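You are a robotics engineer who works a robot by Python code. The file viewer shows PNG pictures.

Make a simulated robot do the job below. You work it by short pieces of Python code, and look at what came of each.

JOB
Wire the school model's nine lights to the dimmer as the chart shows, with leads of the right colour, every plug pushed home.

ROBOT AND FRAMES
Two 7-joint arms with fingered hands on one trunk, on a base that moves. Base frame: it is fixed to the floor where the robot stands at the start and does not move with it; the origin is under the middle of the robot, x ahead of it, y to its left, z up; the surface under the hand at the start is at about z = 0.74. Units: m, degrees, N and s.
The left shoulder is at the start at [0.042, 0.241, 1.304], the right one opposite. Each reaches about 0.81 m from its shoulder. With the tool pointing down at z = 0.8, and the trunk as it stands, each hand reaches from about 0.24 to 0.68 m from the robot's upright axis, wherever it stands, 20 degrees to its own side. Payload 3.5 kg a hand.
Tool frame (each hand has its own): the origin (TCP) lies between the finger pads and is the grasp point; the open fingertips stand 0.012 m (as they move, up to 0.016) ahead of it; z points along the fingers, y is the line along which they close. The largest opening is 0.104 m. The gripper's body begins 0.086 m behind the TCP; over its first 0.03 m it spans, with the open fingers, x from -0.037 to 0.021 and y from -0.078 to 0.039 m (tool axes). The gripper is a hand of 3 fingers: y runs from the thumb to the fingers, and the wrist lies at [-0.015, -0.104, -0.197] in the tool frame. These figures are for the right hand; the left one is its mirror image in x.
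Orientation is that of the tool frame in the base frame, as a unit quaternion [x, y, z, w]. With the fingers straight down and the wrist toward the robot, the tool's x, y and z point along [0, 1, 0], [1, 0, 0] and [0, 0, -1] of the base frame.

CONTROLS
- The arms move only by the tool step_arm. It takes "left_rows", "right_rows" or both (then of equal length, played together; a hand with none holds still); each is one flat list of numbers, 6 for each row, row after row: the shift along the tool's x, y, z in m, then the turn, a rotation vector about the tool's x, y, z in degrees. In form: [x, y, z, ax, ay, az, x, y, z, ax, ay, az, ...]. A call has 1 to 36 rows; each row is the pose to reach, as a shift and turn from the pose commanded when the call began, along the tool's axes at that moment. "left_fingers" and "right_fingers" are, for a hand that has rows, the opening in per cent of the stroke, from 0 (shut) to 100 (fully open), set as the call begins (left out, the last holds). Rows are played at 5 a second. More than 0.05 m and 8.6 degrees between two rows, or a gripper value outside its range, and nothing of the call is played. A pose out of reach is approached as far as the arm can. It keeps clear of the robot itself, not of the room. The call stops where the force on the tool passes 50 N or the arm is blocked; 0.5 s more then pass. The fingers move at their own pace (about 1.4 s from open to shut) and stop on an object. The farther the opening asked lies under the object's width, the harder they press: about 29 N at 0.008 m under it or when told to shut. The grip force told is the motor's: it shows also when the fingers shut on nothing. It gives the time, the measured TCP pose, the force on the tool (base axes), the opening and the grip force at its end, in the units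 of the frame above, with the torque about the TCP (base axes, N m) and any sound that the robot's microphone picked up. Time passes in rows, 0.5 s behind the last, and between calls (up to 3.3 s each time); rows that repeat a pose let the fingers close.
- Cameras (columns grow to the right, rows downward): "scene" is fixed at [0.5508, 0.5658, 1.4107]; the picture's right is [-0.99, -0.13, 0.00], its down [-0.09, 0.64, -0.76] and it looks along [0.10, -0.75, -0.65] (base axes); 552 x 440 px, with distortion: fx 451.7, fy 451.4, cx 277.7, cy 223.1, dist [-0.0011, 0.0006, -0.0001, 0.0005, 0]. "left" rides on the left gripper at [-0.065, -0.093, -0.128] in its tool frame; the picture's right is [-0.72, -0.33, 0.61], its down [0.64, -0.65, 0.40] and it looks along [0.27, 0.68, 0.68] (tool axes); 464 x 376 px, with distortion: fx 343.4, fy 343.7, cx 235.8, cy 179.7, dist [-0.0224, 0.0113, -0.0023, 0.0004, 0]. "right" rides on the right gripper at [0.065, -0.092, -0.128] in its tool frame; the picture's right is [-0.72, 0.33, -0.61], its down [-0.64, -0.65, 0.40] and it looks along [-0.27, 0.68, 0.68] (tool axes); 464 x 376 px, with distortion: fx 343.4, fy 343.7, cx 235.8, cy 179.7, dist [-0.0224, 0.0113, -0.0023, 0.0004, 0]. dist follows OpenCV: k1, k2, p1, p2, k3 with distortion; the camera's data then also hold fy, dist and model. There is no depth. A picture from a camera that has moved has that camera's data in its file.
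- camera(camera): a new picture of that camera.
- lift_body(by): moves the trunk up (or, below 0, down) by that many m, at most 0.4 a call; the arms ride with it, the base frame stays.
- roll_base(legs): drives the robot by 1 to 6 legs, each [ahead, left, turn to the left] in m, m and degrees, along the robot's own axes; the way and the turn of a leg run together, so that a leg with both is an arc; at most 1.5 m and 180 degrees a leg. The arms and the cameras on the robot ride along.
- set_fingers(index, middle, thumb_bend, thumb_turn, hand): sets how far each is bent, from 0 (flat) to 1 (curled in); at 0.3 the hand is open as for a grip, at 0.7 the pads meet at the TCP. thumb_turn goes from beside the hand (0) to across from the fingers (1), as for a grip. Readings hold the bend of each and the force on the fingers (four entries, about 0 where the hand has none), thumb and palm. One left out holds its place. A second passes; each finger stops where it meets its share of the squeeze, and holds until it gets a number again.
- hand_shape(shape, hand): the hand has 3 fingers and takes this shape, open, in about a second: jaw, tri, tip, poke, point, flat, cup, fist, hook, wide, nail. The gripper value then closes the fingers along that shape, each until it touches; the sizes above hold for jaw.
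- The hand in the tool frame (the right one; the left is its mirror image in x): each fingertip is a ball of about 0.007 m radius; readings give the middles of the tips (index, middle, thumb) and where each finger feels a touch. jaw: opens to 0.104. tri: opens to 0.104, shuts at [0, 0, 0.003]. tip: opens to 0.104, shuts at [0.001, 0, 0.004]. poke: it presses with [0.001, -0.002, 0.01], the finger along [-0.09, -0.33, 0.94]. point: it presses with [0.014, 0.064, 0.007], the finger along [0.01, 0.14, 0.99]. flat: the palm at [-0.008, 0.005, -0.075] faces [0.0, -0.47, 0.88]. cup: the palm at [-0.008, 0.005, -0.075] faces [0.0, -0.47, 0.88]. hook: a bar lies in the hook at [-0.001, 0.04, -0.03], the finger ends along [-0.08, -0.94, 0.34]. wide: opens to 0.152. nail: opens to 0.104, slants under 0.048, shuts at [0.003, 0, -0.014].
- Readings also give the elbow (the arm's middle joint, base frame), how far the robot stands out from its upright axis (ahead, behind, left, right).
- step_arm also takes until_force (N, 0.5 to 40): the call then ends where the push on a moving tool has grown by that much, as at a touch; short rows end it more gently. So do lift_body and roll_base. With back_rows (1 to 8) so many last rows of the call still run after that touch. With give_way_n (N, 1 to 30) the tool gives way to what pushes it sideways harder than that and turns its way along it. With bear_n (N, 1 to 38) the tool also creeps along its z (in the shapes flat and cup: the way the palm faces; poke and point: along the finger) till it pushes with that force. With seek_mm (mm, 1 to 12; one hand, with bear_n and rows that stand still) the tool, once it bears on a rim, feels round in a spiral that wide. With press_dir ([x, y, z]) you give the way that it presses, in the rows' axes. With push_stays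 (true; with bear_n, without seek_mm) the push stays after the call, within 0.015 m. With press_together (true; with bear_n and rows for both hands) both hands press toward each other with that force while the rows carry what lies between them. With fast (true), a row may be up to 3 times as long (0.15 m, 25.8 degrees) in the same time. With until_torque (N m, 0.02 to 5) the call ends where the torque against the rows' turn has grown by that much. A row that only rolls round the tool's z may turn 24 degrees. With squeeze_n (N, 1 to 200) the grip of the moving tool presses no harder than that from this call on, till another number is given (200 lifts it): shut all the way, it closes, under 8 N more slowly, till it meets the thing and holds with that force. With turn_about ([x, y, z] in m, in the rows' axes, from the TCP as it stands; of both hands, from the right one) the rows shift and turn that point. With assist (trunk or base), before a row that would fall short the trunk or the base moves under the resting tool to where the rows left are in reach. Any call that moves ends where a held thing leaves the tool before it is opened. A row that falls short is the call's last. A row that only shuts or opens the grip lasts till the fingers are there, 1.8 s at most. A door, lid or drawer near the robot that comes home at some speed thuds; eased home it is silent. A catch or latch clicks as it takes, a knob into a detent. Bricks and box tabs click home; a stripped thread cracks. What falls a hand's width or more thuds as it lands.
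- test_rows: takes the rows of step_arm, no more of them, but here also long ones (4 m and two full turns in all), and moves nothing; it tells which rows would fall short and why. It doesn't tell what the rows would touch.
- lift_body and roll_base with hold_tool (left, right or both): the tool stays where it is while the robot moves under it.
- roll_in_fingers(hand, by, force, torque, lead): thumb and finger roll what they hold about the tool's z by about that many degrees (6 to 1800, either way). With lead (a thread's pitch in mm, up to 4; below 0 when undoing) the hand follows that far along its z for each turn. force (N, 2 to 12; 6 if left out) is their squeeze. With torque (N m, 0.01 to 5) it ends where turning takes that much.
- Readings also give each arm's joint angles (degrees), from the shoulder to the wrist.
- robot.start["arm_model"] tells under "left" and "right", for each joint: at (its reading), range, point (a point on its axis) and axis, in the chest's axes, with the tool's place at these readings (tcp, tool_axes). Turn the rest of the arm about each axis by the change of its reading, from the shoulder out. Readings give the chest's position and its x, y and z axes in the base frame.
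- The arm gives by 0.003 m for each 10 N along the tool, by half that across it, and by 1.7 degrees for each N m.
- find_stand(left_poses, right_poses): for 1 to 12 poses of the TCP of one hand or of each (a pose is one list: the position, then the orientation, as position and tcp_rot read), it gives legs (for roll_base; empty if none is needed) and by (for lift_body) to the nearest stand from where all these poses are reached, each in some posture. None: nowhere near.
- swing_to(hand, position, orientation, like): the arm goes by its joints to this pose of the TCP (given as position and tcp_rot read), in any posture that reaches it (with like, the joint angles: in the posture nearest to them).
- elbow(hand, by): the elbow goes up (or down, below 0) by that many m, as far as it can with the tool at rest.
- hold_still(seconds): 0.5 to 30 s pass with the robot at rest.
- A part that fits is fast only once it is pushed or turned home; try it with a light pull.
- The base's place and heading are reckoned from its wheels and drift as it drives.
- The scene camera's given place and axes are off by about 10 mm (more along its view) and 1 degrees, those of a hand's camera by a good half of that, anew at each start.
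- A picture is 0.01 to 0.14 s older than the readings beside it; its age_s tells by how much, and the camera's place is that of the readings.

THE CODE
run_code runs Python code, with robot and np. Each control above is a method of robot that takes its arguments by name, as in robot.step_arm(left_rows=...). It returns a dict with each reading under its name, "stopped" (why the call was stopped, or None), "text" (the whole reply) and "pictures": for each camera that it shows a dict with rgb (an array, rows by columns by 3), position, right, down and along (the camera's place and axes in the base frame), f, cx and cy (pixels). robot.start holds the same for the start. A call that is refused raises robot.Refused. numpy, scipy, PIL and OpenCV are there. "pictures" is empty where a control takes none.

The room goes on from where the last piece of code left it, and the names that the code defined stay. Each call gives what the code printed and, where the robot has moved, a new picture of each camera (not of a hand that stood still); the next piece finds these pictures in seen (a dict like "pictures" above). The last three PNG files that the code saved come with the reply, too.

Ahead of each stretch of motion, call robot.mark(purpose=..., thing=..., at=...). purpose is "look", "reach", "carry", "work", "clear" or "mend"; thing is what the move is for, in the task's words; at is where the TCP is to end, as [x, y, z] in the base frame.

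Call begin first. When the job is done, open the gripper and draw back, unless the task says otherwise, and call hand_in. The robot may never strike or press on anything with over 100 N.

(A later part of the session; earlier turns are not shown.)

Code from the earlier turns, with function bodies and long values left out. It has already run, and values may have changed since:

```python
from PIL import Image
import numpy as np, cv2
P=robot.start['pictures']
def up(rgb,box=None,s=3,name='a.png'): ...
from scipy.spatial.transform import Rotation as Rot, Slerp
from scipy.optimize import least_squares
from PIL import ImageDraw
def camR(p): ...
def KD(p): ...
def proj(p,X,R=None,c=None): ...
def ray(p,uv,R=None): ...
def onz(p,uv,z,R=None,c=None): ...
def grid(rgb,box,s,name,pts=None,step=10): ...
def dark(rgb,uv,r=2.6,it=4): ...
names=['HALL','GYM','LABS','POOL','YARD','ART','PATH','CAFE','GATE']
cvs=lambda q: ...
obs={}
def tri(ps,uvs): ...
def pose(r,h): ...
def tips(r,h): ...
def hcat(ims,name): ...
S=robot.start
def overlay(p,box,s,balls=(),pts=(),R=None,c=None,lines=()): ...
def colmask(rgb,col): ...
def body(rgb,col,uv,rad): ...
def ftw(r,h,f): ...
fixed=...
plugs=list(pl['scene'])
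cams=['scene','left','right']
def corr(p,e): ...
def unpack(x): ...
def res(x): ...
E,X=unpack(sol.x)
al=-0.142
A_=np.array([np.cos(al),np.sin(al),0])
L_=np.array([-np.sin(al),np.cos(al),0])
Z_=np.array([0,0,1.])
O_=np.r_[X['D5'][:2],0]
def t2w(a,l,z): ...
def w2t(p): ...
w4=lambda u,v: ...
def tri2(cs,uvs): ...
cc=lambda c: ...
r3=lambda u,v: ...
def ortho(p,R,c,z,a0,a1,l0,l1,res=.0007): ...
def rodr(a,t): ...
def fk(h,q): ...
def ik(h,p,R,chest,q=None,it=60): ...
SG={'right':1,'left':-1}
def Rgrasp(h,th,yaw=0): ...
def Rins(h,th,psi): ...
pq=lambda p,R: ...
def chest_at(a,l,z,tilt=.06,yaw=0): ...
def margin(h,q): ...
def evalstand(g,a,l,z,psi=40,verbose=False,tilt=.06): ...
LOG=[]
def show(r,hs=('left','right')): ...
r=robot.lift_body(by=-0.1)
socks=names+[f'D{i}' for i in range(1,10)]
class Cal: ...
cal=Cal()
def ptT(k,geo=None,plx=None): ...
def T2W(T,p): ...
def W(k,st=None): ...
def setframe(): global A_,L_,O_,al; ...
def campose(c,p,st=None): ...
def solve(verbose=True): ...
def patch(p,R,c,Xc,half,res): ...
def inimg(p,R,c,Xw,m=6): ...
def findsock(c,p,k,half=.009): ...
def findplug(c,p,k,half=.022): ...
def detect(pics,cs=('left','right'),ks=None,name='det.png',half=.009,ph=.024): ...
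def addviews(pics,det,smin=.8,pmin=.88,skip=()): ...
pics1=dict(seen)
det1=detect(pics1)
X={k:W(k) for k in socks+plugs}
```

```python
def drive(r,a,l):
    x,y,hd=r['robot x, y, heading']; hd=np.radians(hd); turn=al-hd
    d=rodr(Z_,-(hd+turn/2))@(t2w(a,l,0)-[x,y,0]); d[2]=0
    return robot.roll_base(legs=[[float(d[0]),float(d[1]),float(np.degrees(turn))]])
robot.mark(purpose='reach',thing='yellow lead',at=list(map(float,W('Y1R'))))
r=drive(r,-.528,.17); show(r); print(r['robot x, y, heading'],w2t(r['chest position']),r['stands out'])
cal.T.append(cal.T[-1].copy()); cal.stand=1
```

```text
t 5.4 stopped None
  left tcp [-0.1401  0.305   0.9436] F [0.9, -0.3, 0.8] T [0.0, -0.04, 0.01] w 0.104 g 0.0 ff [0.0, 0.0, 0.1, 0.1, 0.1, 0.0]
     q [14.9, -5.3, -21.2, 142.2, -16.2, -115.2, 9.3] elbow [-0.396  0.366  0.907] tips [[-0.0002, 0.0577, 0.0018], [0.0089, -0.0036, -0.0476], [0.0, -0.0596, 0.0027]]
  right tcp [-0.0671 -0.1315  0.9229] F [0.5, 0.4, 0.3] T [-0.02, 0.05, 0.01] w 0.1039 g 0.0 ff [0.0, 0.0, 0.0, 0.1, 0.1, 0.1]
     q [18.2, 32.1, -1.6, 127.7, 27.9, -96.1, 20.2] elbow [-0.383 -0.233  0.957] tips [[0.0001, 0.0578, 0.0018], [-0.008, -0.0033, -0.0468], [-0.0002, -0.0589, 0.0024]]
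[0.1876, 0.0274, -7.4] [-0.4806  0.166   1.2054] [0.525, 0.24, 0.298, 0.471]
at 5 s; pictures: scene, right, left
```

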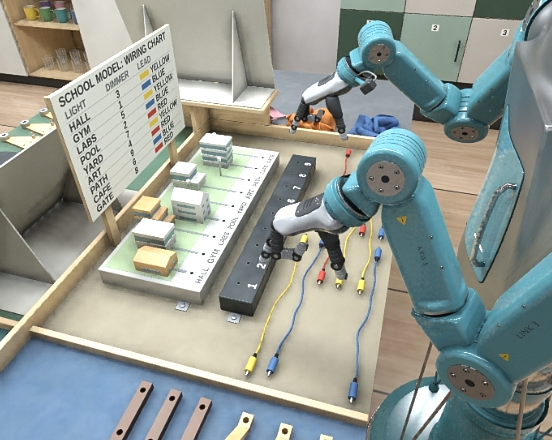

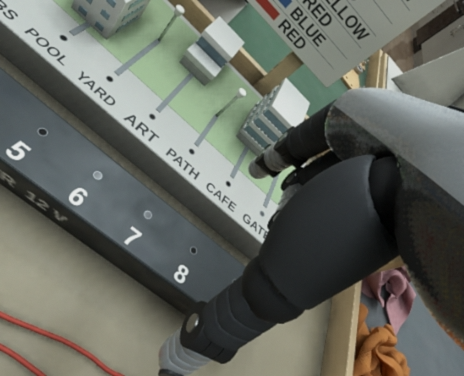

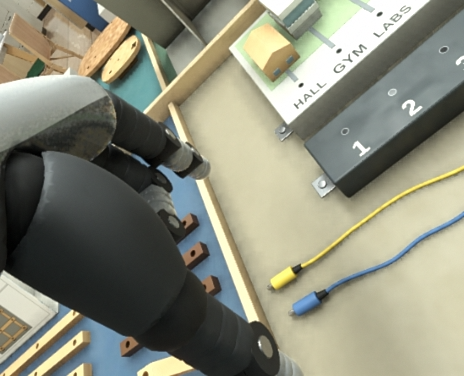

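```python
pics2=dict(seen); det=detect(pics2,half=.012,ph=.027); addviews(pics2,det,smin=.72); solve()
from scipy.interpolate import PchipInterpolator
def path(keys,n,ease=True):
    # keys: (u,p,R); smooth position curve and smooth turn through them
    u=np.array([k[0] for k in keys],float); Pp=PchipInterpolator(u,np.array([k[1] for k in keys]))
    sl=Slerp(u,Rot.from_matrix(np.array([k[2] for k in keys])))
    s=np.arange(1,n+1)/n
    if ease: s=.45*s+.55*(3*s*s-2*s**3)
    s=np.clip(u[0]+s*(u[-1]-u[0]),u[0],u[-1])
    return list(zip(Pp(s),sl(s).as_matrix()))
def torows(r,h,ps):
    p0,R0=pose(r,h); return np.array([np.r_[R0.T@(p-p0),np.degrees(Rot.from_matrix(R0.T@R).as_rotvec())] for p,R in ps])
def steps(r,h,ps):
    q=[pose(r,h)]+list(ps)
    return max(np.linalg.norm(a[0]-b[0]) for a,b in zip(q,q[1:])),max(np.degrees(Rot.from_matrix(a[1].T@b[1]).magnitude()) for a,b in zip(q,q[1:]))
def plan(r,K,ds=.04,da=7.5,nmin=3,hold=1):
    K={h:[(0,*pose(r,h))]+list(k) for h,k in K.items()}
    for n in range(nmin,37):
        ps={h:path(k,n) for h,k in K.items()}
        if all(a<=ds and b<=da for a,b in (steps(r,h,ps[h]) for h in ps)): break
    return {h:p+[p[-1]]*min(hold,36-n) for h,p in ps.items()}
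def kw(r,ps): return {h+'_rows':[float(v) for v in torows(r,h,p).ravel()] for h,p in ps.items()}
def test(r,ps): t=robot.test_rows(**kw(r,ps)); print(len(next(iter(ps.values()))),'rows:',t['text'][:900]); return t
def go(r,ps,**k):
    q=robot.step_arm(**kw(r,ps),**k); LOG.append(q); return q
def mark(pu,thing,at): robot.mark(purpose=pu,thing=thing,at=[float(v) for v in at])
PIN=np.array([0,0,.004])   # middle between the two finger balls, tool frame
def grasp_pose(h,k,th,up=0,back=.001):
    R=Rgrasp(h,th); c=W(k)+SG[h]*L_*back; c[2]=cal.geo[4]+.001+up
    return c-R@PIN,R
for t_ in(35,38,42):
    th=np.radians(t_)
    test(r,plan(r,{'left':[(1,*grasp_pose('left','Y1L',th,.04)),(1.3,*grasp_pose('left','Y1L',th))],'right':[(1,*grasp_pose('right','Y1R',th,.04)),(1.3,*grasp_pose('right','Y1R',th))]}))
up(seen['scene']['rgb'],(260,20,460,300),4,'a.png')
```

```text
chi2 50.1 247 geo [ 0.0973  0.0003  0.0562  0.7784  0.7466 -0.0002] [0.0004 0.0002 0.0002 0.0013 0.0014 0.001 ]
T [ 0.6845 -0.2105 -0.1396] [0.0011 0.001  0.003 ]
E {'scene': array([-0.0004,  0.0123, -0.0186,  0.0191, -0.0148, -0.0014]), 'left': array([ 0.0035,  0.003 ,  0.0079, -0.0058,  0.0075, -0.0066]), 'right': array([ 0.0006,  0.0033, -0.0068, -0.0032, -0.0002,  0.0026])}
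  left 5 mean [ 0.4  -0.56] sd [0.22 0.21]
  right 13 mean [ 0.68 -0.24] sd [0.08 0.12]
  left 8 mean [ 0.01 -0.54] sd [0.21 0.1 ]
  right 9 mean [-0.61  0.22] sd [0.13 0.07]
11 rows: every row is in reach
left fingertips at the last pose, as now bent (base frame): [[0.719, 0.152, 0.749], [0.654, 0.14, 0.794], [0.602, 0.169, 0.749]]
right fingertips at the last pose, as now bent (base frame): [[0.665, -0.171, 0.751], [0.607, -0.141, 0.796], [0.548, -0.154, 0.751]]
11 rows: every row is in reach
left fingertips at the last pose, as now bent (base frame): [[0.719, 0.152, 0.749], [0.654, 0.138, 0.793], [0.602, 0.169, 0.749]]
right fingertips at the last pose, as now bent (base frame): [[0.665, -0.171, 0.75], [0.607, -0.139, 0.795], [0.548, -0.154, 0.75]]
11 rows: every row is in reach
left fingertips at the last pose, as now bent (base frame): [[0.719, 0.152, 0.749], [0.653, 0.135, 0.791], [0.602, 0.168, 0.749]]
right fingertips at the last pose, as now bent (base frame): [[0.665, -0.17, 0.75], [0.607, -0.136, 0.793], [0.548, -0.154, 0.75]]
at 5 s; pictures: scene, det.png, a.png
```

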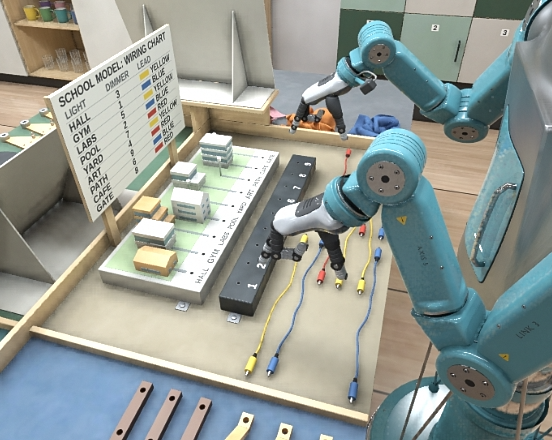

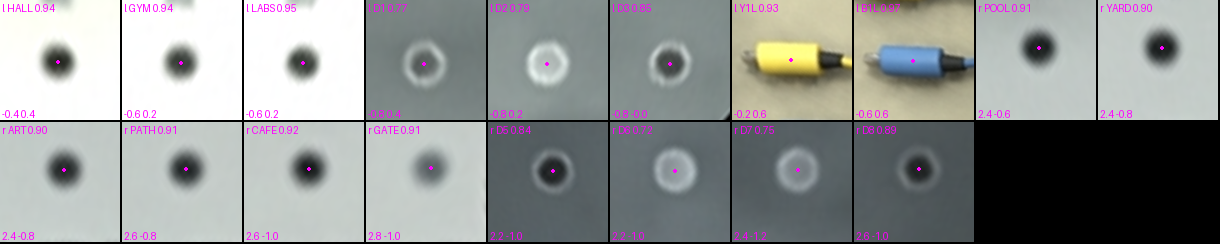

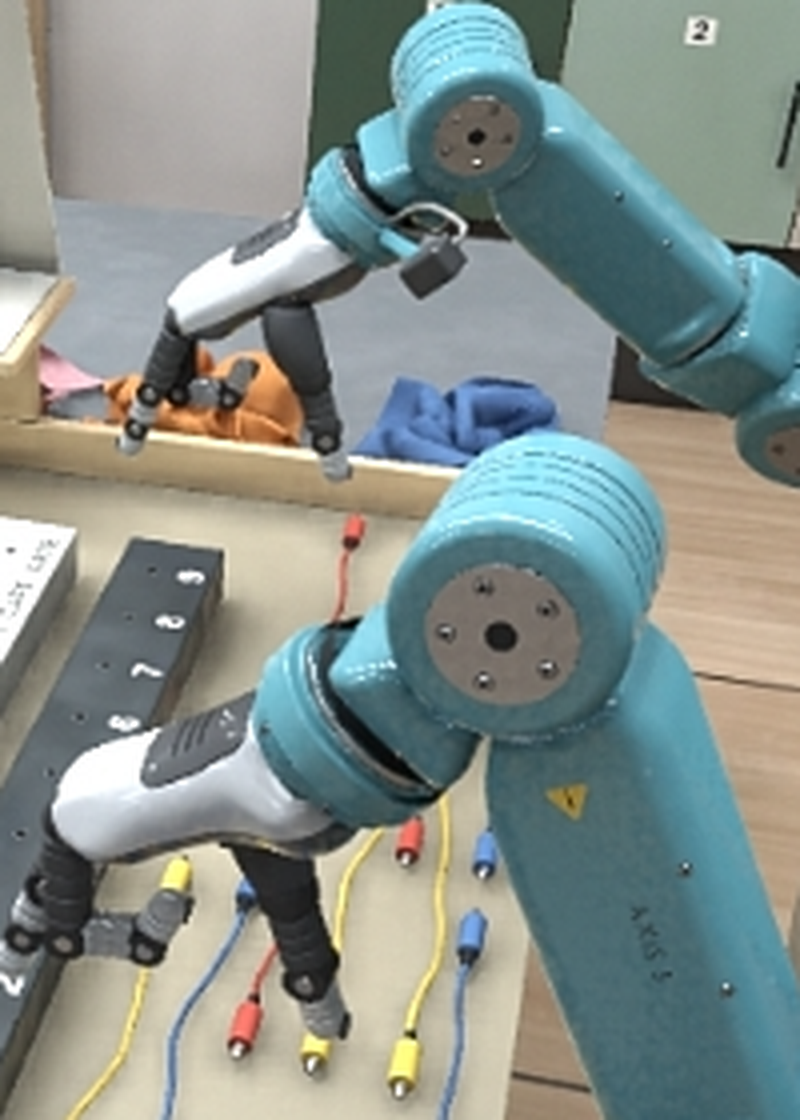

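```python
THM,THD=np.radians(42),np.radians(24)
TH={'left':THD,'right':THM}
K={h:[(1,*grasp_pose(h,'B1'+h[0].upper(),TH[h],.07)),(1.25,*grasp_pose(h,'B1'+h[0].upper(),TH[h],.025))] for h in SG}
ps=plan(r,K); t=test(r,ps)
if 'every row is in reach' in t['text']:
    mark('reach','blue lead',ps['right'][-1][0])
    r=go(r,ps,left_fingers=26,right_fingers=26); show(r)
    for h in SG:
        p,R=pose(r,h); print(h,p-ps[h][-1][0],np.degrees(Rot.from_matrix(R@ps[h][-1][1].T).as_rotvec()))
    print(r['text'])
```

```text
10 rows: every row is in reach
left fingertips at the last pose, as now bent (base frame): [[0.683, 0.148, 0.774], [0.62, 0.145, 0.822], [0.566, 0.164, 0.774]]
right fingertips at the last pose, as now bent (base frame): [[0.623, -0.174, 0.775], [0.565, -0.139, 0.818], [0.506, -0.157, 0.775]]
t 7.8 stopped None
  left tcp [-0.1089  0.3548  0.7762] F [-0.5, -0.8, 0.1] T [0.03, 0.02, 0.01] w 0.0262 g 0.1 ff [0.0, 0.1, 0.0, 0.0, 0.0, 0.0]
     q [8.5, 11.6, -34.8, 113.5, -28.3, -87.6, 24.7] elbow [-0.434  0.453  0.906] tips [[-0.0002, 0.0205, 0.0037], [0.0087, -0.0041, -0.0476], [0.0005, -0.0208, 0.0031]]
  right tcp [-0.122   0.0282  0.7752] F [0.0, 0.0, 0.2] T [0.01, 0.01, -0.04] w 0.0252 g 0.0 ff [0.0, 0.1, 0.0, 0.1, 0.0, 0.0]
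     q [23.4, 8.9, -60.9, 99.0, -36.1, -107.1, 35.2] elbow [-0.362 -0.095  0.918] tips [[0.0003, 0.0212, 0.0035], [-0.008, -0.0033, -0.0468], [0.0003, -0.0212, 0.0034]]
right [ 0.0022 -0.0017 -0.0004] [-0.2184 -0.0493 -0.3178]
left [ 0.0001  0.0011 -0.0001] [ 0.0443 -0.1298  0.0113]
t: 7.8
left_position: [0.626, 0.156, 0.7762]
left_tcp_rot: [0.738, 0.642, 0.158, -0.136]
left_ft_force: [-0.5, -0.8, 0.1]
left_wrist_torque: [0.03, 0.02, 0.01]
left_width: 0.0262
left_gripper_force: 0.1
left_shape: tip
left_bend: [0.59, 0.93, 0.6, 1.0]
left_finger forces: [0.0, 0.1, 0.0, 0.0, 0.0, 0.0]
left_fingertips: [[-0.0002, 0.0205, 0.0037], [0.0087, -0.0041, -0.0476], [0.0005, -0.0208, 0.0031]]
left_joint angles: [8.5, 11.6, -34.8, 113.5, -28.3, -87.6, 24.7]
left_elbow: [0.3181, 0.2987, 0.9063]
right_position: [0.5676, -0.1656, 0.7752]
right_tcp_rot: [0.706, 0.61, -0.272, 0.236]
right_ft_force: [0.0, 0.0, 0.2]
right_wrist_torque: [0.01, 0.01, -0.04]
right_width: 0.0252
right_gripper_force: 0.0
right_shape: tip
right_bend: [0.59, 0.93, 0.61, 1.0]
right_finger forces: [0.0, 0.1, 0.0, 0.1, 0.0, 0.0]
right_fingertips: [[0.0003, 0.0212, 0.0035], [-0.008, -0.0033, -0.0468], [0.0003, -0.0212, 0.0034]]
right_joint angles: [23.4, 8.9, -60.9, 99.0, -36.1, -107.1, 35.2]
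right_elbow: [0.3127, -0.2538, 0.9179]
left joints allow a turn about the tool's z of: [240.0, -40.0]
right joints allow a turn about the tool's z of: [20.0, -180.0]
trunk travel left (down, up): [-0.3, 0.454]
robot x, y, heading: [0.1881, 0.0275, -7.4]
stands out: [0.465, 0.24, 0.35, 0.324]
chest position: [0.2317, 0.0225, 1.2053]
chest axes: [[0.9829, -0.1331, -0.1272], [0.1342, 0.991, 0.0], [0.1261, -0.0171, 0.9919]]
at 8 s; pictures: scene, right, left
```

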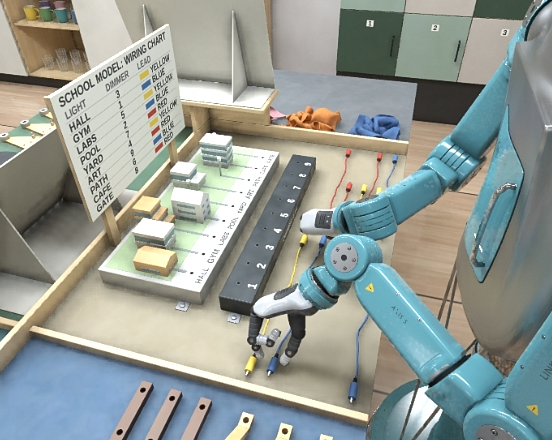

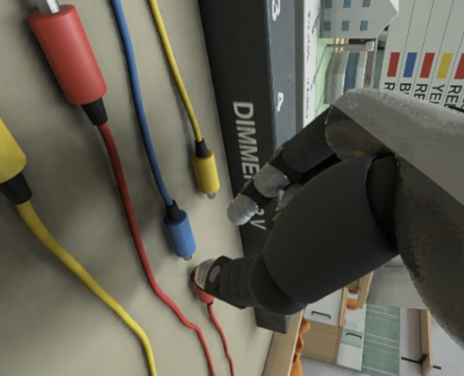

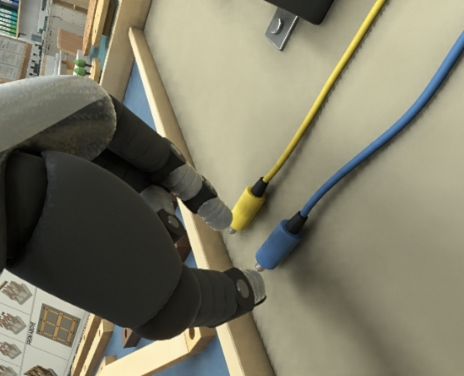

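```python
PR=.0064
def cylpts(c,d,h0,h1,rad):
    u=np.cross(d,[.3,.5,.8]); u/=np.linalg.norm(u); v=np.cross(d,u); an=np.linspace(0,2*np.pi,25)
    return np.array([c+s*d+rad*(np.cos(a)*u+np.sin(a)*v) for s in(h0,h1) for a in an])
def hull(p,R,c,pts3): return cv2.convexHull(proj(p,pts3,R,c).astype(np.float32)).reshape(-1,2)
def findplug(c,p,k,half=.01):
    R,cc_=campose(c,p); Xw=W(k)
    if not inimg(p,R,cc_,Xw,10): return None
    H=hull(p,R,cc_,cylpts(Xw,L_,-.013,.013,PR)); uv0=proj(p,Xw,R,cc_)[0]; s=4
    m=int(min(half,.008)*p['f']/np.linalg.norm(Xw-cc_))+2; lo=np.floor(H.min(0)).astype(int)-3; hi=np.ceil(H.max(0)).astype(int)+3
    Hh,Ww=p['rgb'].shape[:2]
    if lo.min()<-1 or hi[0]>Ww or hi[1]>Hh: return None
    pad=cv2.copyMakeBorder(np.asarray(p['rgb']).astype(np.uint8),60,60,60,60,cv2.BORDER_REPLICATE)
    im=cv2.resize(pad[60+lo[1]-m:60+hi[1]+m,60+lo[0]-m:60+hi[0]+m],None,fx=s,fy=s,interpolation=cv2.INTER_CUBIC)
    T=np.zeros(((hi[1]-lo[1])*s,(hi[0]-lo[0])*s),np.float32); cv2.fillConvexPoly(T,(((H-lo+.5)*s-.5)*16).round().astype(np.int32),1,shift=4); T=cv2.GaussianBlur(T,(0,0),3)
    mm=cv2.matchTemplate(colmask(im,k[0]).astype(np.float32),T,cv2.TM_CCOEFF_NORMED); _,sc,_,(j,i)=cv2.minMaxLoc(mm); sh=np.array([j,i])/s-m
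    im=im.copy(); cv2.polylines(im,[((H+sh-lo+m+.5)*s).round().astype(np.int32)],True,(0,255,0),max(1,im.shape[0]//120))
    n=max(im.shape[:2]); sq=np.zeros((n,n,3),np.uint8); sq[:im.shape[0],:im.shape[1]]=im
    q=(uv0+sh-lo+m+.5)*s
    return dict(sc=sc,uv=uv0+sh,im=sq,ij=(q[1],q[0]),off=np.r_[sh,0]*np.linalg.norm(Xw-cc_)/p['f'])
def look():
    pics={}
    for c in cams:
        q=robot.camera(camera=c); pics.update(q['pictures'])
    return q,pics
q,pics3=look(); print(q['text'][:300]); print(q.keys())
det=detect(pics3,ks=plugs)
def ov(c,pics,r,box,s,lying=(),sock=(),hs=('left','right'),extra=()):
    p=pics[c]; R,cc_=campose(c,p); im=overlay(p,box,s,[(t,.007) for h in hs for t in tips(r,h)[[0,2]]],[W(k) for k in sock],R,cc_); d=ImageDraw.Draw(im)
    for pts3 in [cylpts(W(k),L_,-.013,.013,PR) for k in lying]+list(extra):
        if ((pts3-cc_)@R[:,2]).min()<.03: continue
        H=(hull(p,R,cc_,pts3)-box[:2]+.5)*s; d.polygon([tuple(x) for x in H],outline=(255,0,255))
    return im
hcat([ov('left',pics3,r,(170,160,330,320),4,['B1L','Y1L']),ov('right',pics3,r,(140,140,300,320),4,['B1R','Y1R'])],'a.png')
ov('scene',pics3,r,(230,260,350,390),8,['B1L','Y1L']).save('b.png')
```

```text
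taken
dict_keys(['stopped', 'text', 'taken', 'pictures'])
at 8 s; pictures: det.png, a.png, b.png
```

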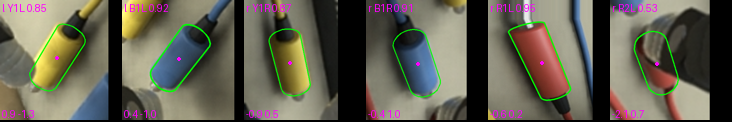

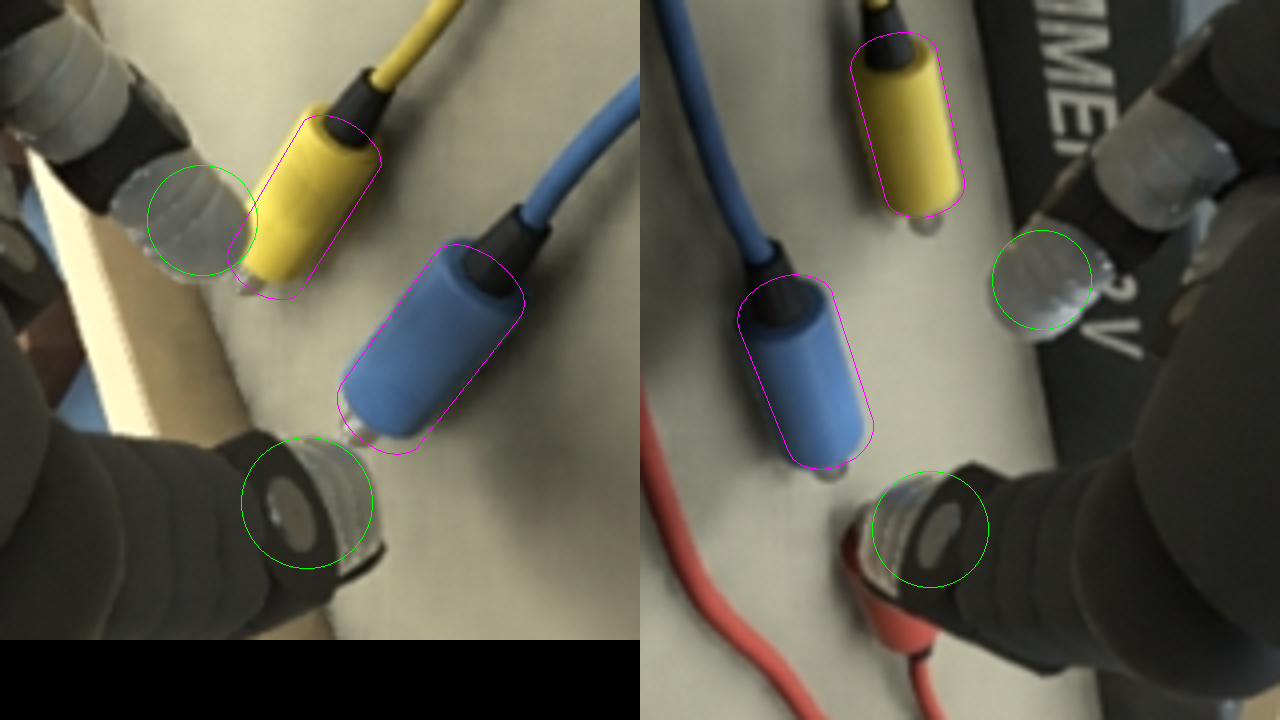

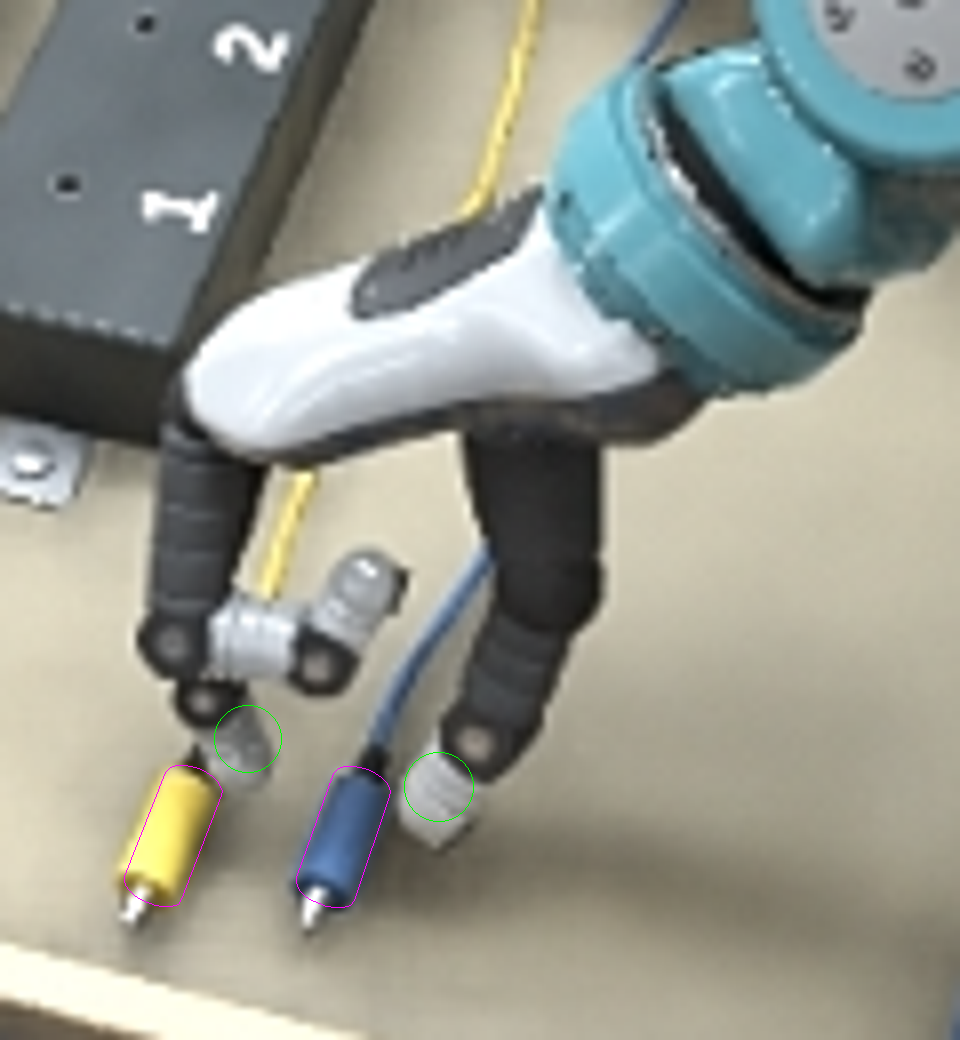

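```python
PR=.0061
det=detect(pics3,ks=plugs,name=None); addviews(pics3,det,pmin=.84)
for v in cal.views[-2:]: v['w']=.4
solve()
ZT=.74
def grasp_pose(h,k,th,up=0,back=.001):
    R=Rgrasp(h,th); c=W(k)+SG[h]*L_*back; c[2]=ZT+.007+up
    return c-R@np.array([0,0,.0035]),R
ps=plan(r,{h:[(1,*grasp_pose(h,'B1'+h[0].upper(),TH[h],0.0))] for h in SG},ds=.006)
mark('reach','blue lead',ps['right'][-1][0])
r=go(r,ps,until_force=2.5); show(r)
for h in SG: print(h,w2t(tips(r,h)),w2t(W('B1'+h[0].upper())))
```

```text
chi2 51.9 255 geo [ 0.0973  0.0003  0.0562  0.7782  0.7464 -0.0002] [0.0003 0.0002 0.0001 0.0008 0.0008 0.001 ]
T [ 0.6845 -0.2109 -0.1395] [0.001  0.0008 0.0027]
E {'scene': array([-0.0002,  0.0124, -0.0186,  0.0191, -0.0151, -0.0014]), 'left': array([ 0.0035,  0.0033,  0.0081, -0.0052,  0.0079, -0.0069]), 'right': array([ 0.0009,  0.0033, -0.0066, -0.0034, -0.0003,  0.0023])}
  left 8 mean [ 0.17 -0.71] sd [0.2  0.13]
  right 9 mean [-0.58  0.42] sd [0.12 0.08]
  left 1 mean [-0.12  1.15] sd [0. 0.]
  right 3 mean [ 0.41 -0.68] sd [0.34 0.36]
t 9.8 stopped stopped in row 7 (left hand): the force on the tool changed by as much as was asked; the commanded pose now lies on the row's line, as far along as the tool got
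  left tcp [-0.1072  0.3518  0.7527] F [0.1, -0.3, 1.3] T [0.01, 0.03, -0.02] w 0.0261 g 0.0 ff [0.1, 0.0, 0.1, 0.0, 0.9, 0.1]
     q [7.9, 11.2, -35.2, 108.9, -29.3, -83.5, 27.3] elbow [-0.435  0.452  0.906] tips [[-0.0002, 0.0205, 0.0037], [0.0087, -0.0041, -0.0476], [0.0005, -0.0208, 0.0031]]
  right tcp [-0.1264  0.0302  0.7541] F [-0.1, 0.2, -0.4] T [0.03, -0.02, 0.03] w 0.0252 g 0.0 ff [0.0, 0.0, 0.0, 0.0, 0.0, 0.0]
     q [22.2, 8.5, -61.4, 95.2, -36.6, -103.8, 37.8] elbow [-0.369 -0.093  0.916] tips [[0.0003, 0.0212, 0.0035], [-0.008, -0.0033, -0.0468], [0.0003, -0.0212, 0.0034]]
right [[-0.1052  0.0281  0.7513]
 [-0.1298  0.0557  0.7942]
 [-0.1476  0.0281  0.7514]] [-0.1245  0.0258  0.7464]
left [[-0.0866  0.3531  0.7493]
 [-0.1114  0.3403  0.7997]
 [-0.128   0.3535  0.75  ]] [-0.1088  0.3564  0.7464]
at 10 s; pictures: scene, right, left
```

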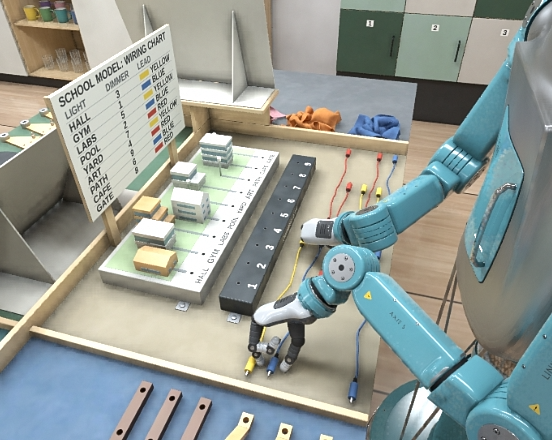

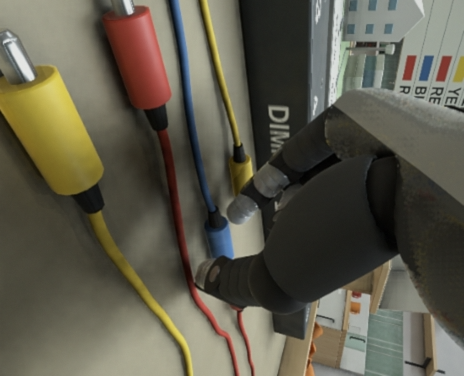

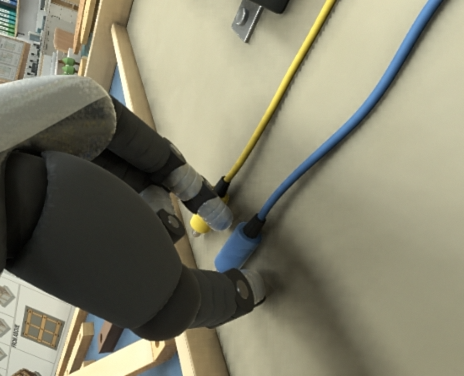

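```python
for h in SG:
    print(h,LOG[0]['pictures'][h]['position']-pics3[h]['position'], LOG[1]['pictures'][h]['position']-seen[h]['position'])
pics4=dict(seen)
hcat([ov('left',pics4,r,(170,170,290,320),5,['B1L']),ov('right',pics4,r,(170,170,290,320),5,['B1R'])],'a.png')
ov('scene',pics4,r,(230,300,320,390),10,['B1L']).save('b.png')
print(r['text'])
```

```text
Traceback (most recent call last):
  File "code17", line 3, in <module>
    print(h,LOG[0]['pictures'][h]['position']-pics3[h]['position'], LOG[1]['pictures'][h]['position']-seen[h]['position'])
            ~~~~~~~~~~~~~~~~~~^^^
KeyError: 'right'
at 10 s; pictures: none, as the robot has not moved
```

```python
CAMT={}
for h in SG:
    p,R=pose(S,h); CAMT[h]=(R.T@(P[h]['position']-p),R.T@camR(P[h])); print(CAMT[h])
def campose2tool(h,pic):
    R=camR(pic)@CAMT[h][1].T; return pic['position']-R@CAMT[h][0],R
pics4=dict(seen)
for h in SG:
    print(h,w2t(campose2tool(h,pics3[h])[0]),w2t(LOG[0][h+'_position']),w2t(campose2tool(h,pics4[h])[0]),w2t(LOG[1][h+'_position']))
hcat([ov('left',pics4,r,(170,170,290,320),5,['B1L']),ov('right',pics4,r,(170,170,290,320),5,['B1R'])],'a.png')
ov('scene',pics4,r,(230,300,320,390),10,['B1L']).save('b.png')
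print(r['text'])
```

```text
(array([ 0.0659, -0.0932, -0.1297]), array([[-0.721 , -0.6394, -0.2669],
       [ 0.326 , -0.653 ,  0.6836],
       [-0.6114,  0.4058,  0.6793]]))
(array([-0.0674, -0.0907, -0.1279]), array([[-0.7184,  0.6417,  0.2686],
       [-0.3258, -0.6516,  0.685 ],
       [ 0.6146,  0.4046,  0.6772]]))
right [-0.1233  0.0291  0.7761] [-0.1221  0.0286  0.7752] [-0.1246  0.0303  0.7543] [-0.1264  0.0302  0.7541]
left [-0.1098  0.3571  0.7762] [-0.1089  0.3552  0.7762] [-0.1093  0.3547  0.7543] [-0.1072  0.3518  0.7527]
t: 9.8
left_position: [0.6273, 0.1524, 0.7527]
left_tcp_rot: [0.738, 0.642, 0.158, -0.136]
left_ft_force: [0.1, -0.3, 1.3]
left_wrist_torque: [0.01, 0.03, -0.02]
left_width: 0.0261
left_gripper_force: 0.0
left_shape: tip
left_bend: [0.59, 0.93, 0.6, 1.0]
left_finger forces: [0.1, 0.0, 0.1, 0.0, 0.9, 0.1]
left_fingertips: [[-0.0002, 0.0205, 0.0037], [0.0087, -0.0041, -0.0476], [0.0005, -0.0208, 0.0031]]
left_touch: [-, -, [-0.0027, -0.0257, 0.0119]]
left_joint angles: [7.9, 11.2, -35.2, 108.9, -29.3, -83.5, 27.3]
left_elbow: [0.3164, 0.297, 0.9061]
right_position: [0.5635, -0.1634, 0.7541]
right_tcp_rot: [0.704, 0.612, -0.271, 0.236]
right_ft_force: [-0.1, 0.2, -0.4]
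right_wrist_torque: [0.03, -0.02, 0.03]
right_width: 0.0252
right_gripper_force: 0.0
right_shape: tip
right_bend: [0.59, 0.93, 0.6, 1.0]
right_finger forces: [0.0, 0.0, 0.0, 0.0, 0.0, 0.0]
right_fingertips: [[0.0003, 0.0212, 0.0035], [-0.008, -0.0033, -0.0468], [0.0003, -0.0212, 0.0034]]
right_joint angles: [22.2, 8.5, -61.4, 95.2, -36.6, -103.8, 37.8]
right_elbow: [0.306, -0.2515, 0.916]
left joints allow a turn about the tool's z of: [240.0, -40.0]
right joints allow a turn about the tool's z of: [20.0, -170.0]
trunk travel left (down, up): [-0.3, 0.454]
robot x, y, heading: [0.1881, 0.0275, -7.4]
stands out: [0.466, 0.24, 0.348, 0.324]
chest position: [0.2316, 0.0225, 1.2053]
chest axes: [[0.9829, -0.1331, -0.1272], [0.1342, 0.991, 0.0], [0.126, -0.0171, 0.9919]]
stopped in row 7 (left hand): the force on the tool changed by as much as was asked; the commanded pose now lies on the row's line, as far along as the tool got
at 10 s; pictures: a.png, b.png
```

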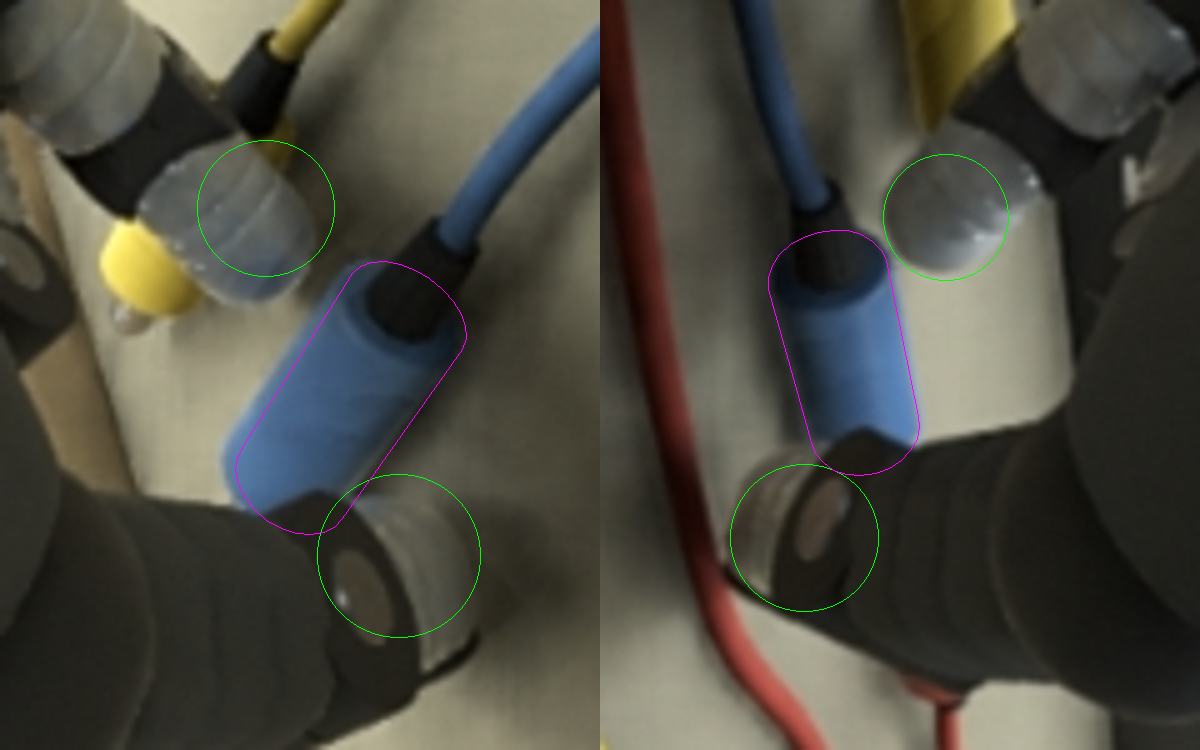

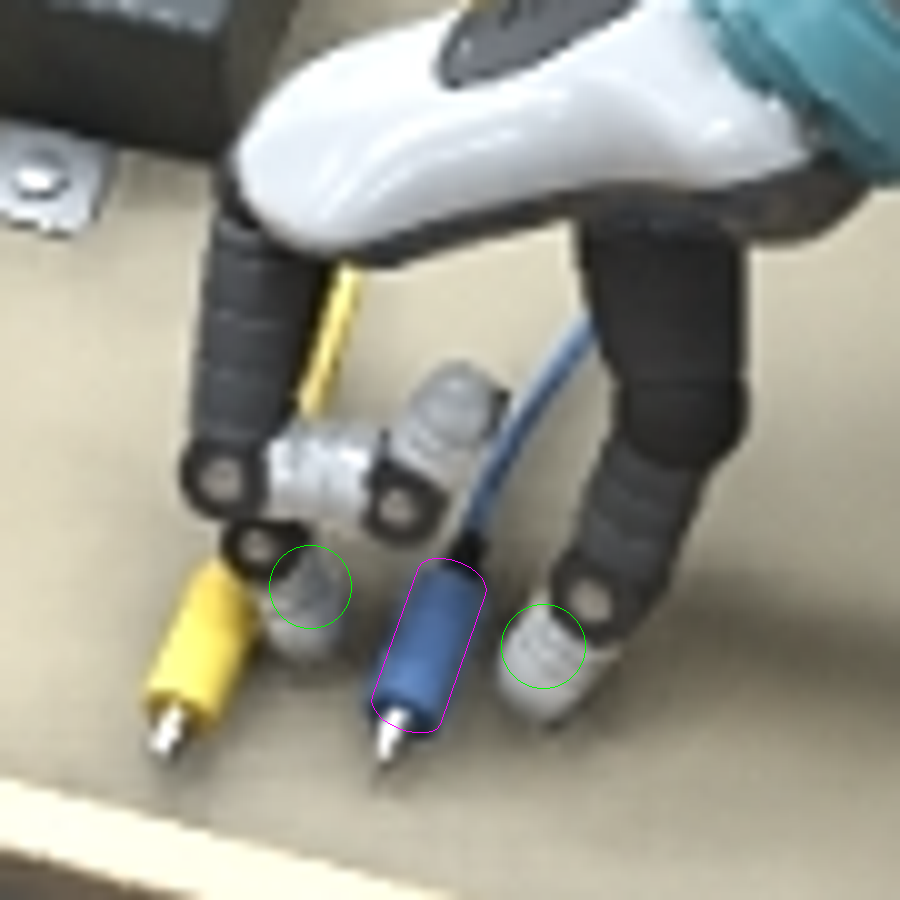

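```python
def fkpose(r,h):
    t,R,_,_=fk(h,np.radians(r[h+'_joint angles'])); U,_,Vt=np.linalg.svd(np.array(r['chest axes']).T); C=U@Vt
    return np.array(r['chest position'])+C@t,C@R
for h in SG:
    for rr,pics in((S,P),(LOG[0],pics3),(LOG[1],pics4)):
        p,R=pose(rr,h); pf,Rf=fkpose(rr,h); pc=pics[h]['position']
        print(h,'cam-read',R.T@(pc-p)*1e3,'cam-fk',Rf.T@(pc-pf)*1e3,'read-fk',(p-pf)*1e3,'rot',np.degrees(Rot.from_matrix(R.T@Rf).as_rotvec()).round(2),np.degrees(Rot.from_matrix(Rf.T@camR(pics[h])@CAMT[h][1].T).as_rotvec()).round(2))
q,pics4b=look()
for h in SG: print(pics4b[h]['position']-pics4[h]['position'],pics4b[h]['along']-pics4[h]['along'])
```

```text
right cam-read [  65.9334  -93.2    -129.687 ] cam-fk [  67.7127  -93.3176 -129.4285] read-fk [-0.0715  1.6948 -0.1862] rot [-0.01  0.08  0.06] [ 0.01 -0.08 -0.06]
right cam-read [  65.8715  -94.3679 -130.6695] cam-fk [  66.3907  -93.5166 -129.6712] read-fk [ 0.8049 -0.4568 -0.9384] rot [ 0.01  0.05 -0.01] [ 0.06 -0.17 -0.06]
right cam-read [  66.2395  -91.7478 -129.4514] cam-fk [  65.9223  -92.248  -129.0582] read-fk [-0.9458 -0.6156 -0.0733] rot [-0.09 -0.02 -0.14] [-0.02 -0.21  0.05]
left cam-read [ -67.3529  -90.6761 -127.8769] cam-fk [ -65.1595  -90.3973 -128.0251] read-fk [-0.0749  2.234  -0.0821] rot [-0.11  0.05  0.09] [ 0.11 -0.05 -0.09]
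left cam-read [ -65.6386  -91.3664 -127.2118] cam-fk [ -65.1345  -91.3152 -127.6974] read-fk [0.1082 0.2977 0.7244] rot [-0.02 -0.08 -0.06] [ 0.   -0.07 -0.13]
left cam-read [ -64.1011  -92.2937 -128.4987] cam-fk [ -64.2013  -91.7405 -129.6923] read-fk [ 0.5978 -0.6693  1.1818] rot [ 0.01 -0.09 -0.1 ] [ 0.1  -0.05 -0.16]
[0. 0. 0.] [0. 0. 0.]
[0. 0. 0.] [0. 0. 0.]
at 10 s; pictures: none, as the robot has not moved
```

```python
CAMT['right']=(np.array([.0663,-.0931,-.1297]),CAMT['right'][1]); CAMT['left']=(np.array([-.0653,-.0913,-.1282]),CAMT['left'][1])
def avgR(Rs,w=None): return Rot.from_matrix(np.array(Rs)).mean(w).as_matrix()
def meas(r,h,pic=None):
    p,R=pose(r,h); pf,Rf=fkpose(r,h); ps=[p,pf]; w=[1,.6]
    if pic is not None: ps.append(pic['position']-R@CAMT[h][0]); w.append(1)
    return np.average(ps,0,w),R
cur={h:meas(r,h,pics4[h]) for h in SG}
def torows(r,h,ps):
    p0,R0=cur[h]; return np.array([np.r_[R0.T@(p-p0),np.degrees(Rot.from_matrix(R0.T@R).as_rotvec())] for p,R in ps])
def steps(r,h,ps):
    q=[cur[h]]+list(ps)
    return max(np.linalg.norm(a[0]-b[0]) for a,b in zip(q,q[1:])),max(np.degrees(Rot.from_matrix(a[1].T@b[1]).magnitude()) for a,b in zip(q,q[1:]))
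def plan(K,ds=.04,da=7.5,nmin=2,hold=0,ease=True):
    K={h:[(0,*cur[h])]+list(k) for h,k in K.items()}
    for n in range(nmin,37):
        ps={h:path(k,n,ease) for h,k in K.items()}
        if all(a<=ds and b<=da for a,b in (steps(None,h,ps[h]) for h in ps)): break
    return {h:p+[p[-1]]*min(hold,36-n) for h,p in ps.items()}
def test(ps,v=True):
    t=robot.test_rows(**kw(None,ps)); ok='every row is in reach' in t['text']
    if not ok or v: print(len(next(iter(ps.values()))),'rows:',t['text'].split('\n')[0] if ok else t['text'][:900])
    return ok
def go(ps,blend=.3,**k):
    global r
    old=dict(cur); r=robot.step_arm(**kw(None,ps),**k); LOG.append(r)
    for h in SG:
        pm,Rm=meas(r,h)
        if h in ps:
            if r['stopped'] or 'bear_n' in k or 'give_way_n' in k:
                Q=np.array([old[h][0]]+[x[0] for x in ps[h]]); Qd=np.concatenate([np.linspace(a,b,30) for a,b in zip(Q,Q[1:])])
                pn=Qd[np.argmin(np.linalg.norm(Qd-pm,axis=1))]
                cur[h]=(pm,Rm) if (np.linalg.norm(pn-pm)>.003 or 'bear_n' in k or 'give_way_n' in k) else (pn+.3*(pm-pn),Rm)
            else:
                p,R=ps[h][-1]; e=np.linalg.norm(pm-p)
                if e>.004: print('!! off by',h,(pm-p)*1e3)
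                cur[h]=(p+blend*(pm-p),avgR([R,Rm],[1-blend,blend+1e-6]))
    return r
def show(r,hs=('left','right'),full=False):
    print('t',r['t'],'stopped',r['stopped'],[l for l in r['text'].split('\n') if 'sound' in l or 'click' in l or 'heard' in l])
    for h in hs:
        print(' ',h,'tcp',w2t(meas(r,h)[0]),'cur',w2t(cur[h][0]),'F',r[h+'_ft_force'],'T',r[h+'_wrist_torque'],'w',r[h+'_width'],'g',r[h+'_gripper_force'],'ff',r[h+'_finger forces'])
        print('      tips',r[h+'_fingertips'][0],r[h+'_fingertips'][2],'touch',r.get(h+'_touch'))
        if full: print('      q',r[h+'_joint angles'],'elbow',w2t(r[h+'_elbow']).round(3))
def shift(h,d,n=1): return [(cur[h][0]+np.array(d)*(i+1)/n,cur[h][1]) for i in range(n)]
mark('reach','blue lead',cur['right'][0]-.004*Z_)
go({'right':shift('right',-.006*Z_,3)},until_force=1.5); show(r)
```

```text
t 10.9 stopped stopped in row 3 (right hand): the force on the tool changed by as much as was asked; the commanded pose now lies on the row's line, as far along as the tool got []
  left tcp [-0.1074  0.3521  0.7523] cur [-0.1077  0.3523  0.7527] F [0.1, 0.4, 0.6] T [0.01, 0.02, -0.01] w 0.0261 g 0.0 ff [0.0, 0.1, 0.0, 0.0, 0.6, 0.0]
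      tips [-0.0002, 0.0205, 0.0037] [0.0005, -0.0208, 0.0031] touch [None, None, [-0.0038, -0.025, 0.0113]]
  right tcp [-0.1244  0.0303  0.7528] cur [-0.1253  0.0303  0.7528] F [-0.5, 0.3, 1.1] T [-0.02, 0.02, -0.02] w 0.0253 g 0.1 ff [0.1, 0.0, 0.0, 0.0, 0.0, 0.0]
      tips [0.0003, 0.0212, 0.0035] [-0.0008, -0.0208, 0.0028] touch None
at 11 s; pictures: scene
```

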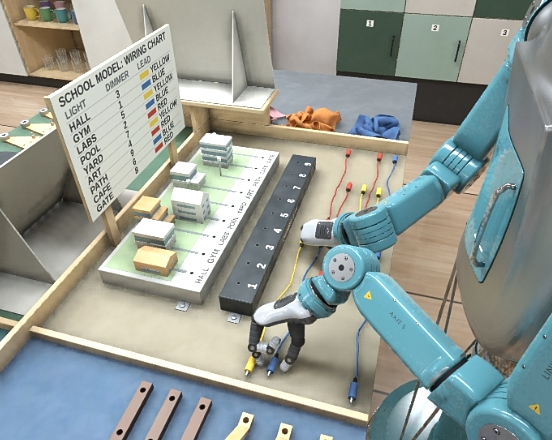

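```python
mark('reach','blue lead',cur['right'][0])
go({h:shift(h,[0,0,0],1) for h in SG},blend=0.2,left_fingers=0,right_fingers=0,squeeze_n=18); show(r)
q,pics5=look()
hcat([ov('left',pics5,r,(170,170,290,320),5,['B1L']),ov('right',pics5,r,(170,170,290,320),5,['B1R'])],'a.png')
ov('scene',pics5,r,(230,300,320,390),10,['B1L']).save('b.png')
```

```text
t 12.4 stopped None []
  left tcp [-0.1073  0.3522  0.7525] cur [-0.1076  0.3523  0.7527] F [-0.5, 0.1, 1.7] T [0.03, -0.02, 0.01] w 0.0085 g 8.3 ff [9.6, 0.1, 0.1, 0.0, 9.9, 0.1]
      tips [-0.0014, 0.0088, 0.0038] [-0.0002, -0.0122, 0.0012] touch [[-0.001, 0.0052, 0.0043], None, [-0.0001, -0.0072, 0.0034]]
  right tcp [-0.1245  0.0304  0.753 ] cur [-0.1252  0.0303  0.7528] F [-0.4, 0.2, 2.3] T [0.03, 0.0, 0.0] w 0.0024 g 17.9 ff [17.9, 0.1, 0.0, 0.0, 17.2, 0.0]
      tips [0.0005, 0.0088, 0.0045] [-0.0011, -0.0105, 0.0028] touch [[0.0004, 0.0062, 0.0049], None, [-0.0007, -0.0058, 0.0052]]
at 12 s; pictures: scene, right, left, a.png, b.png
```

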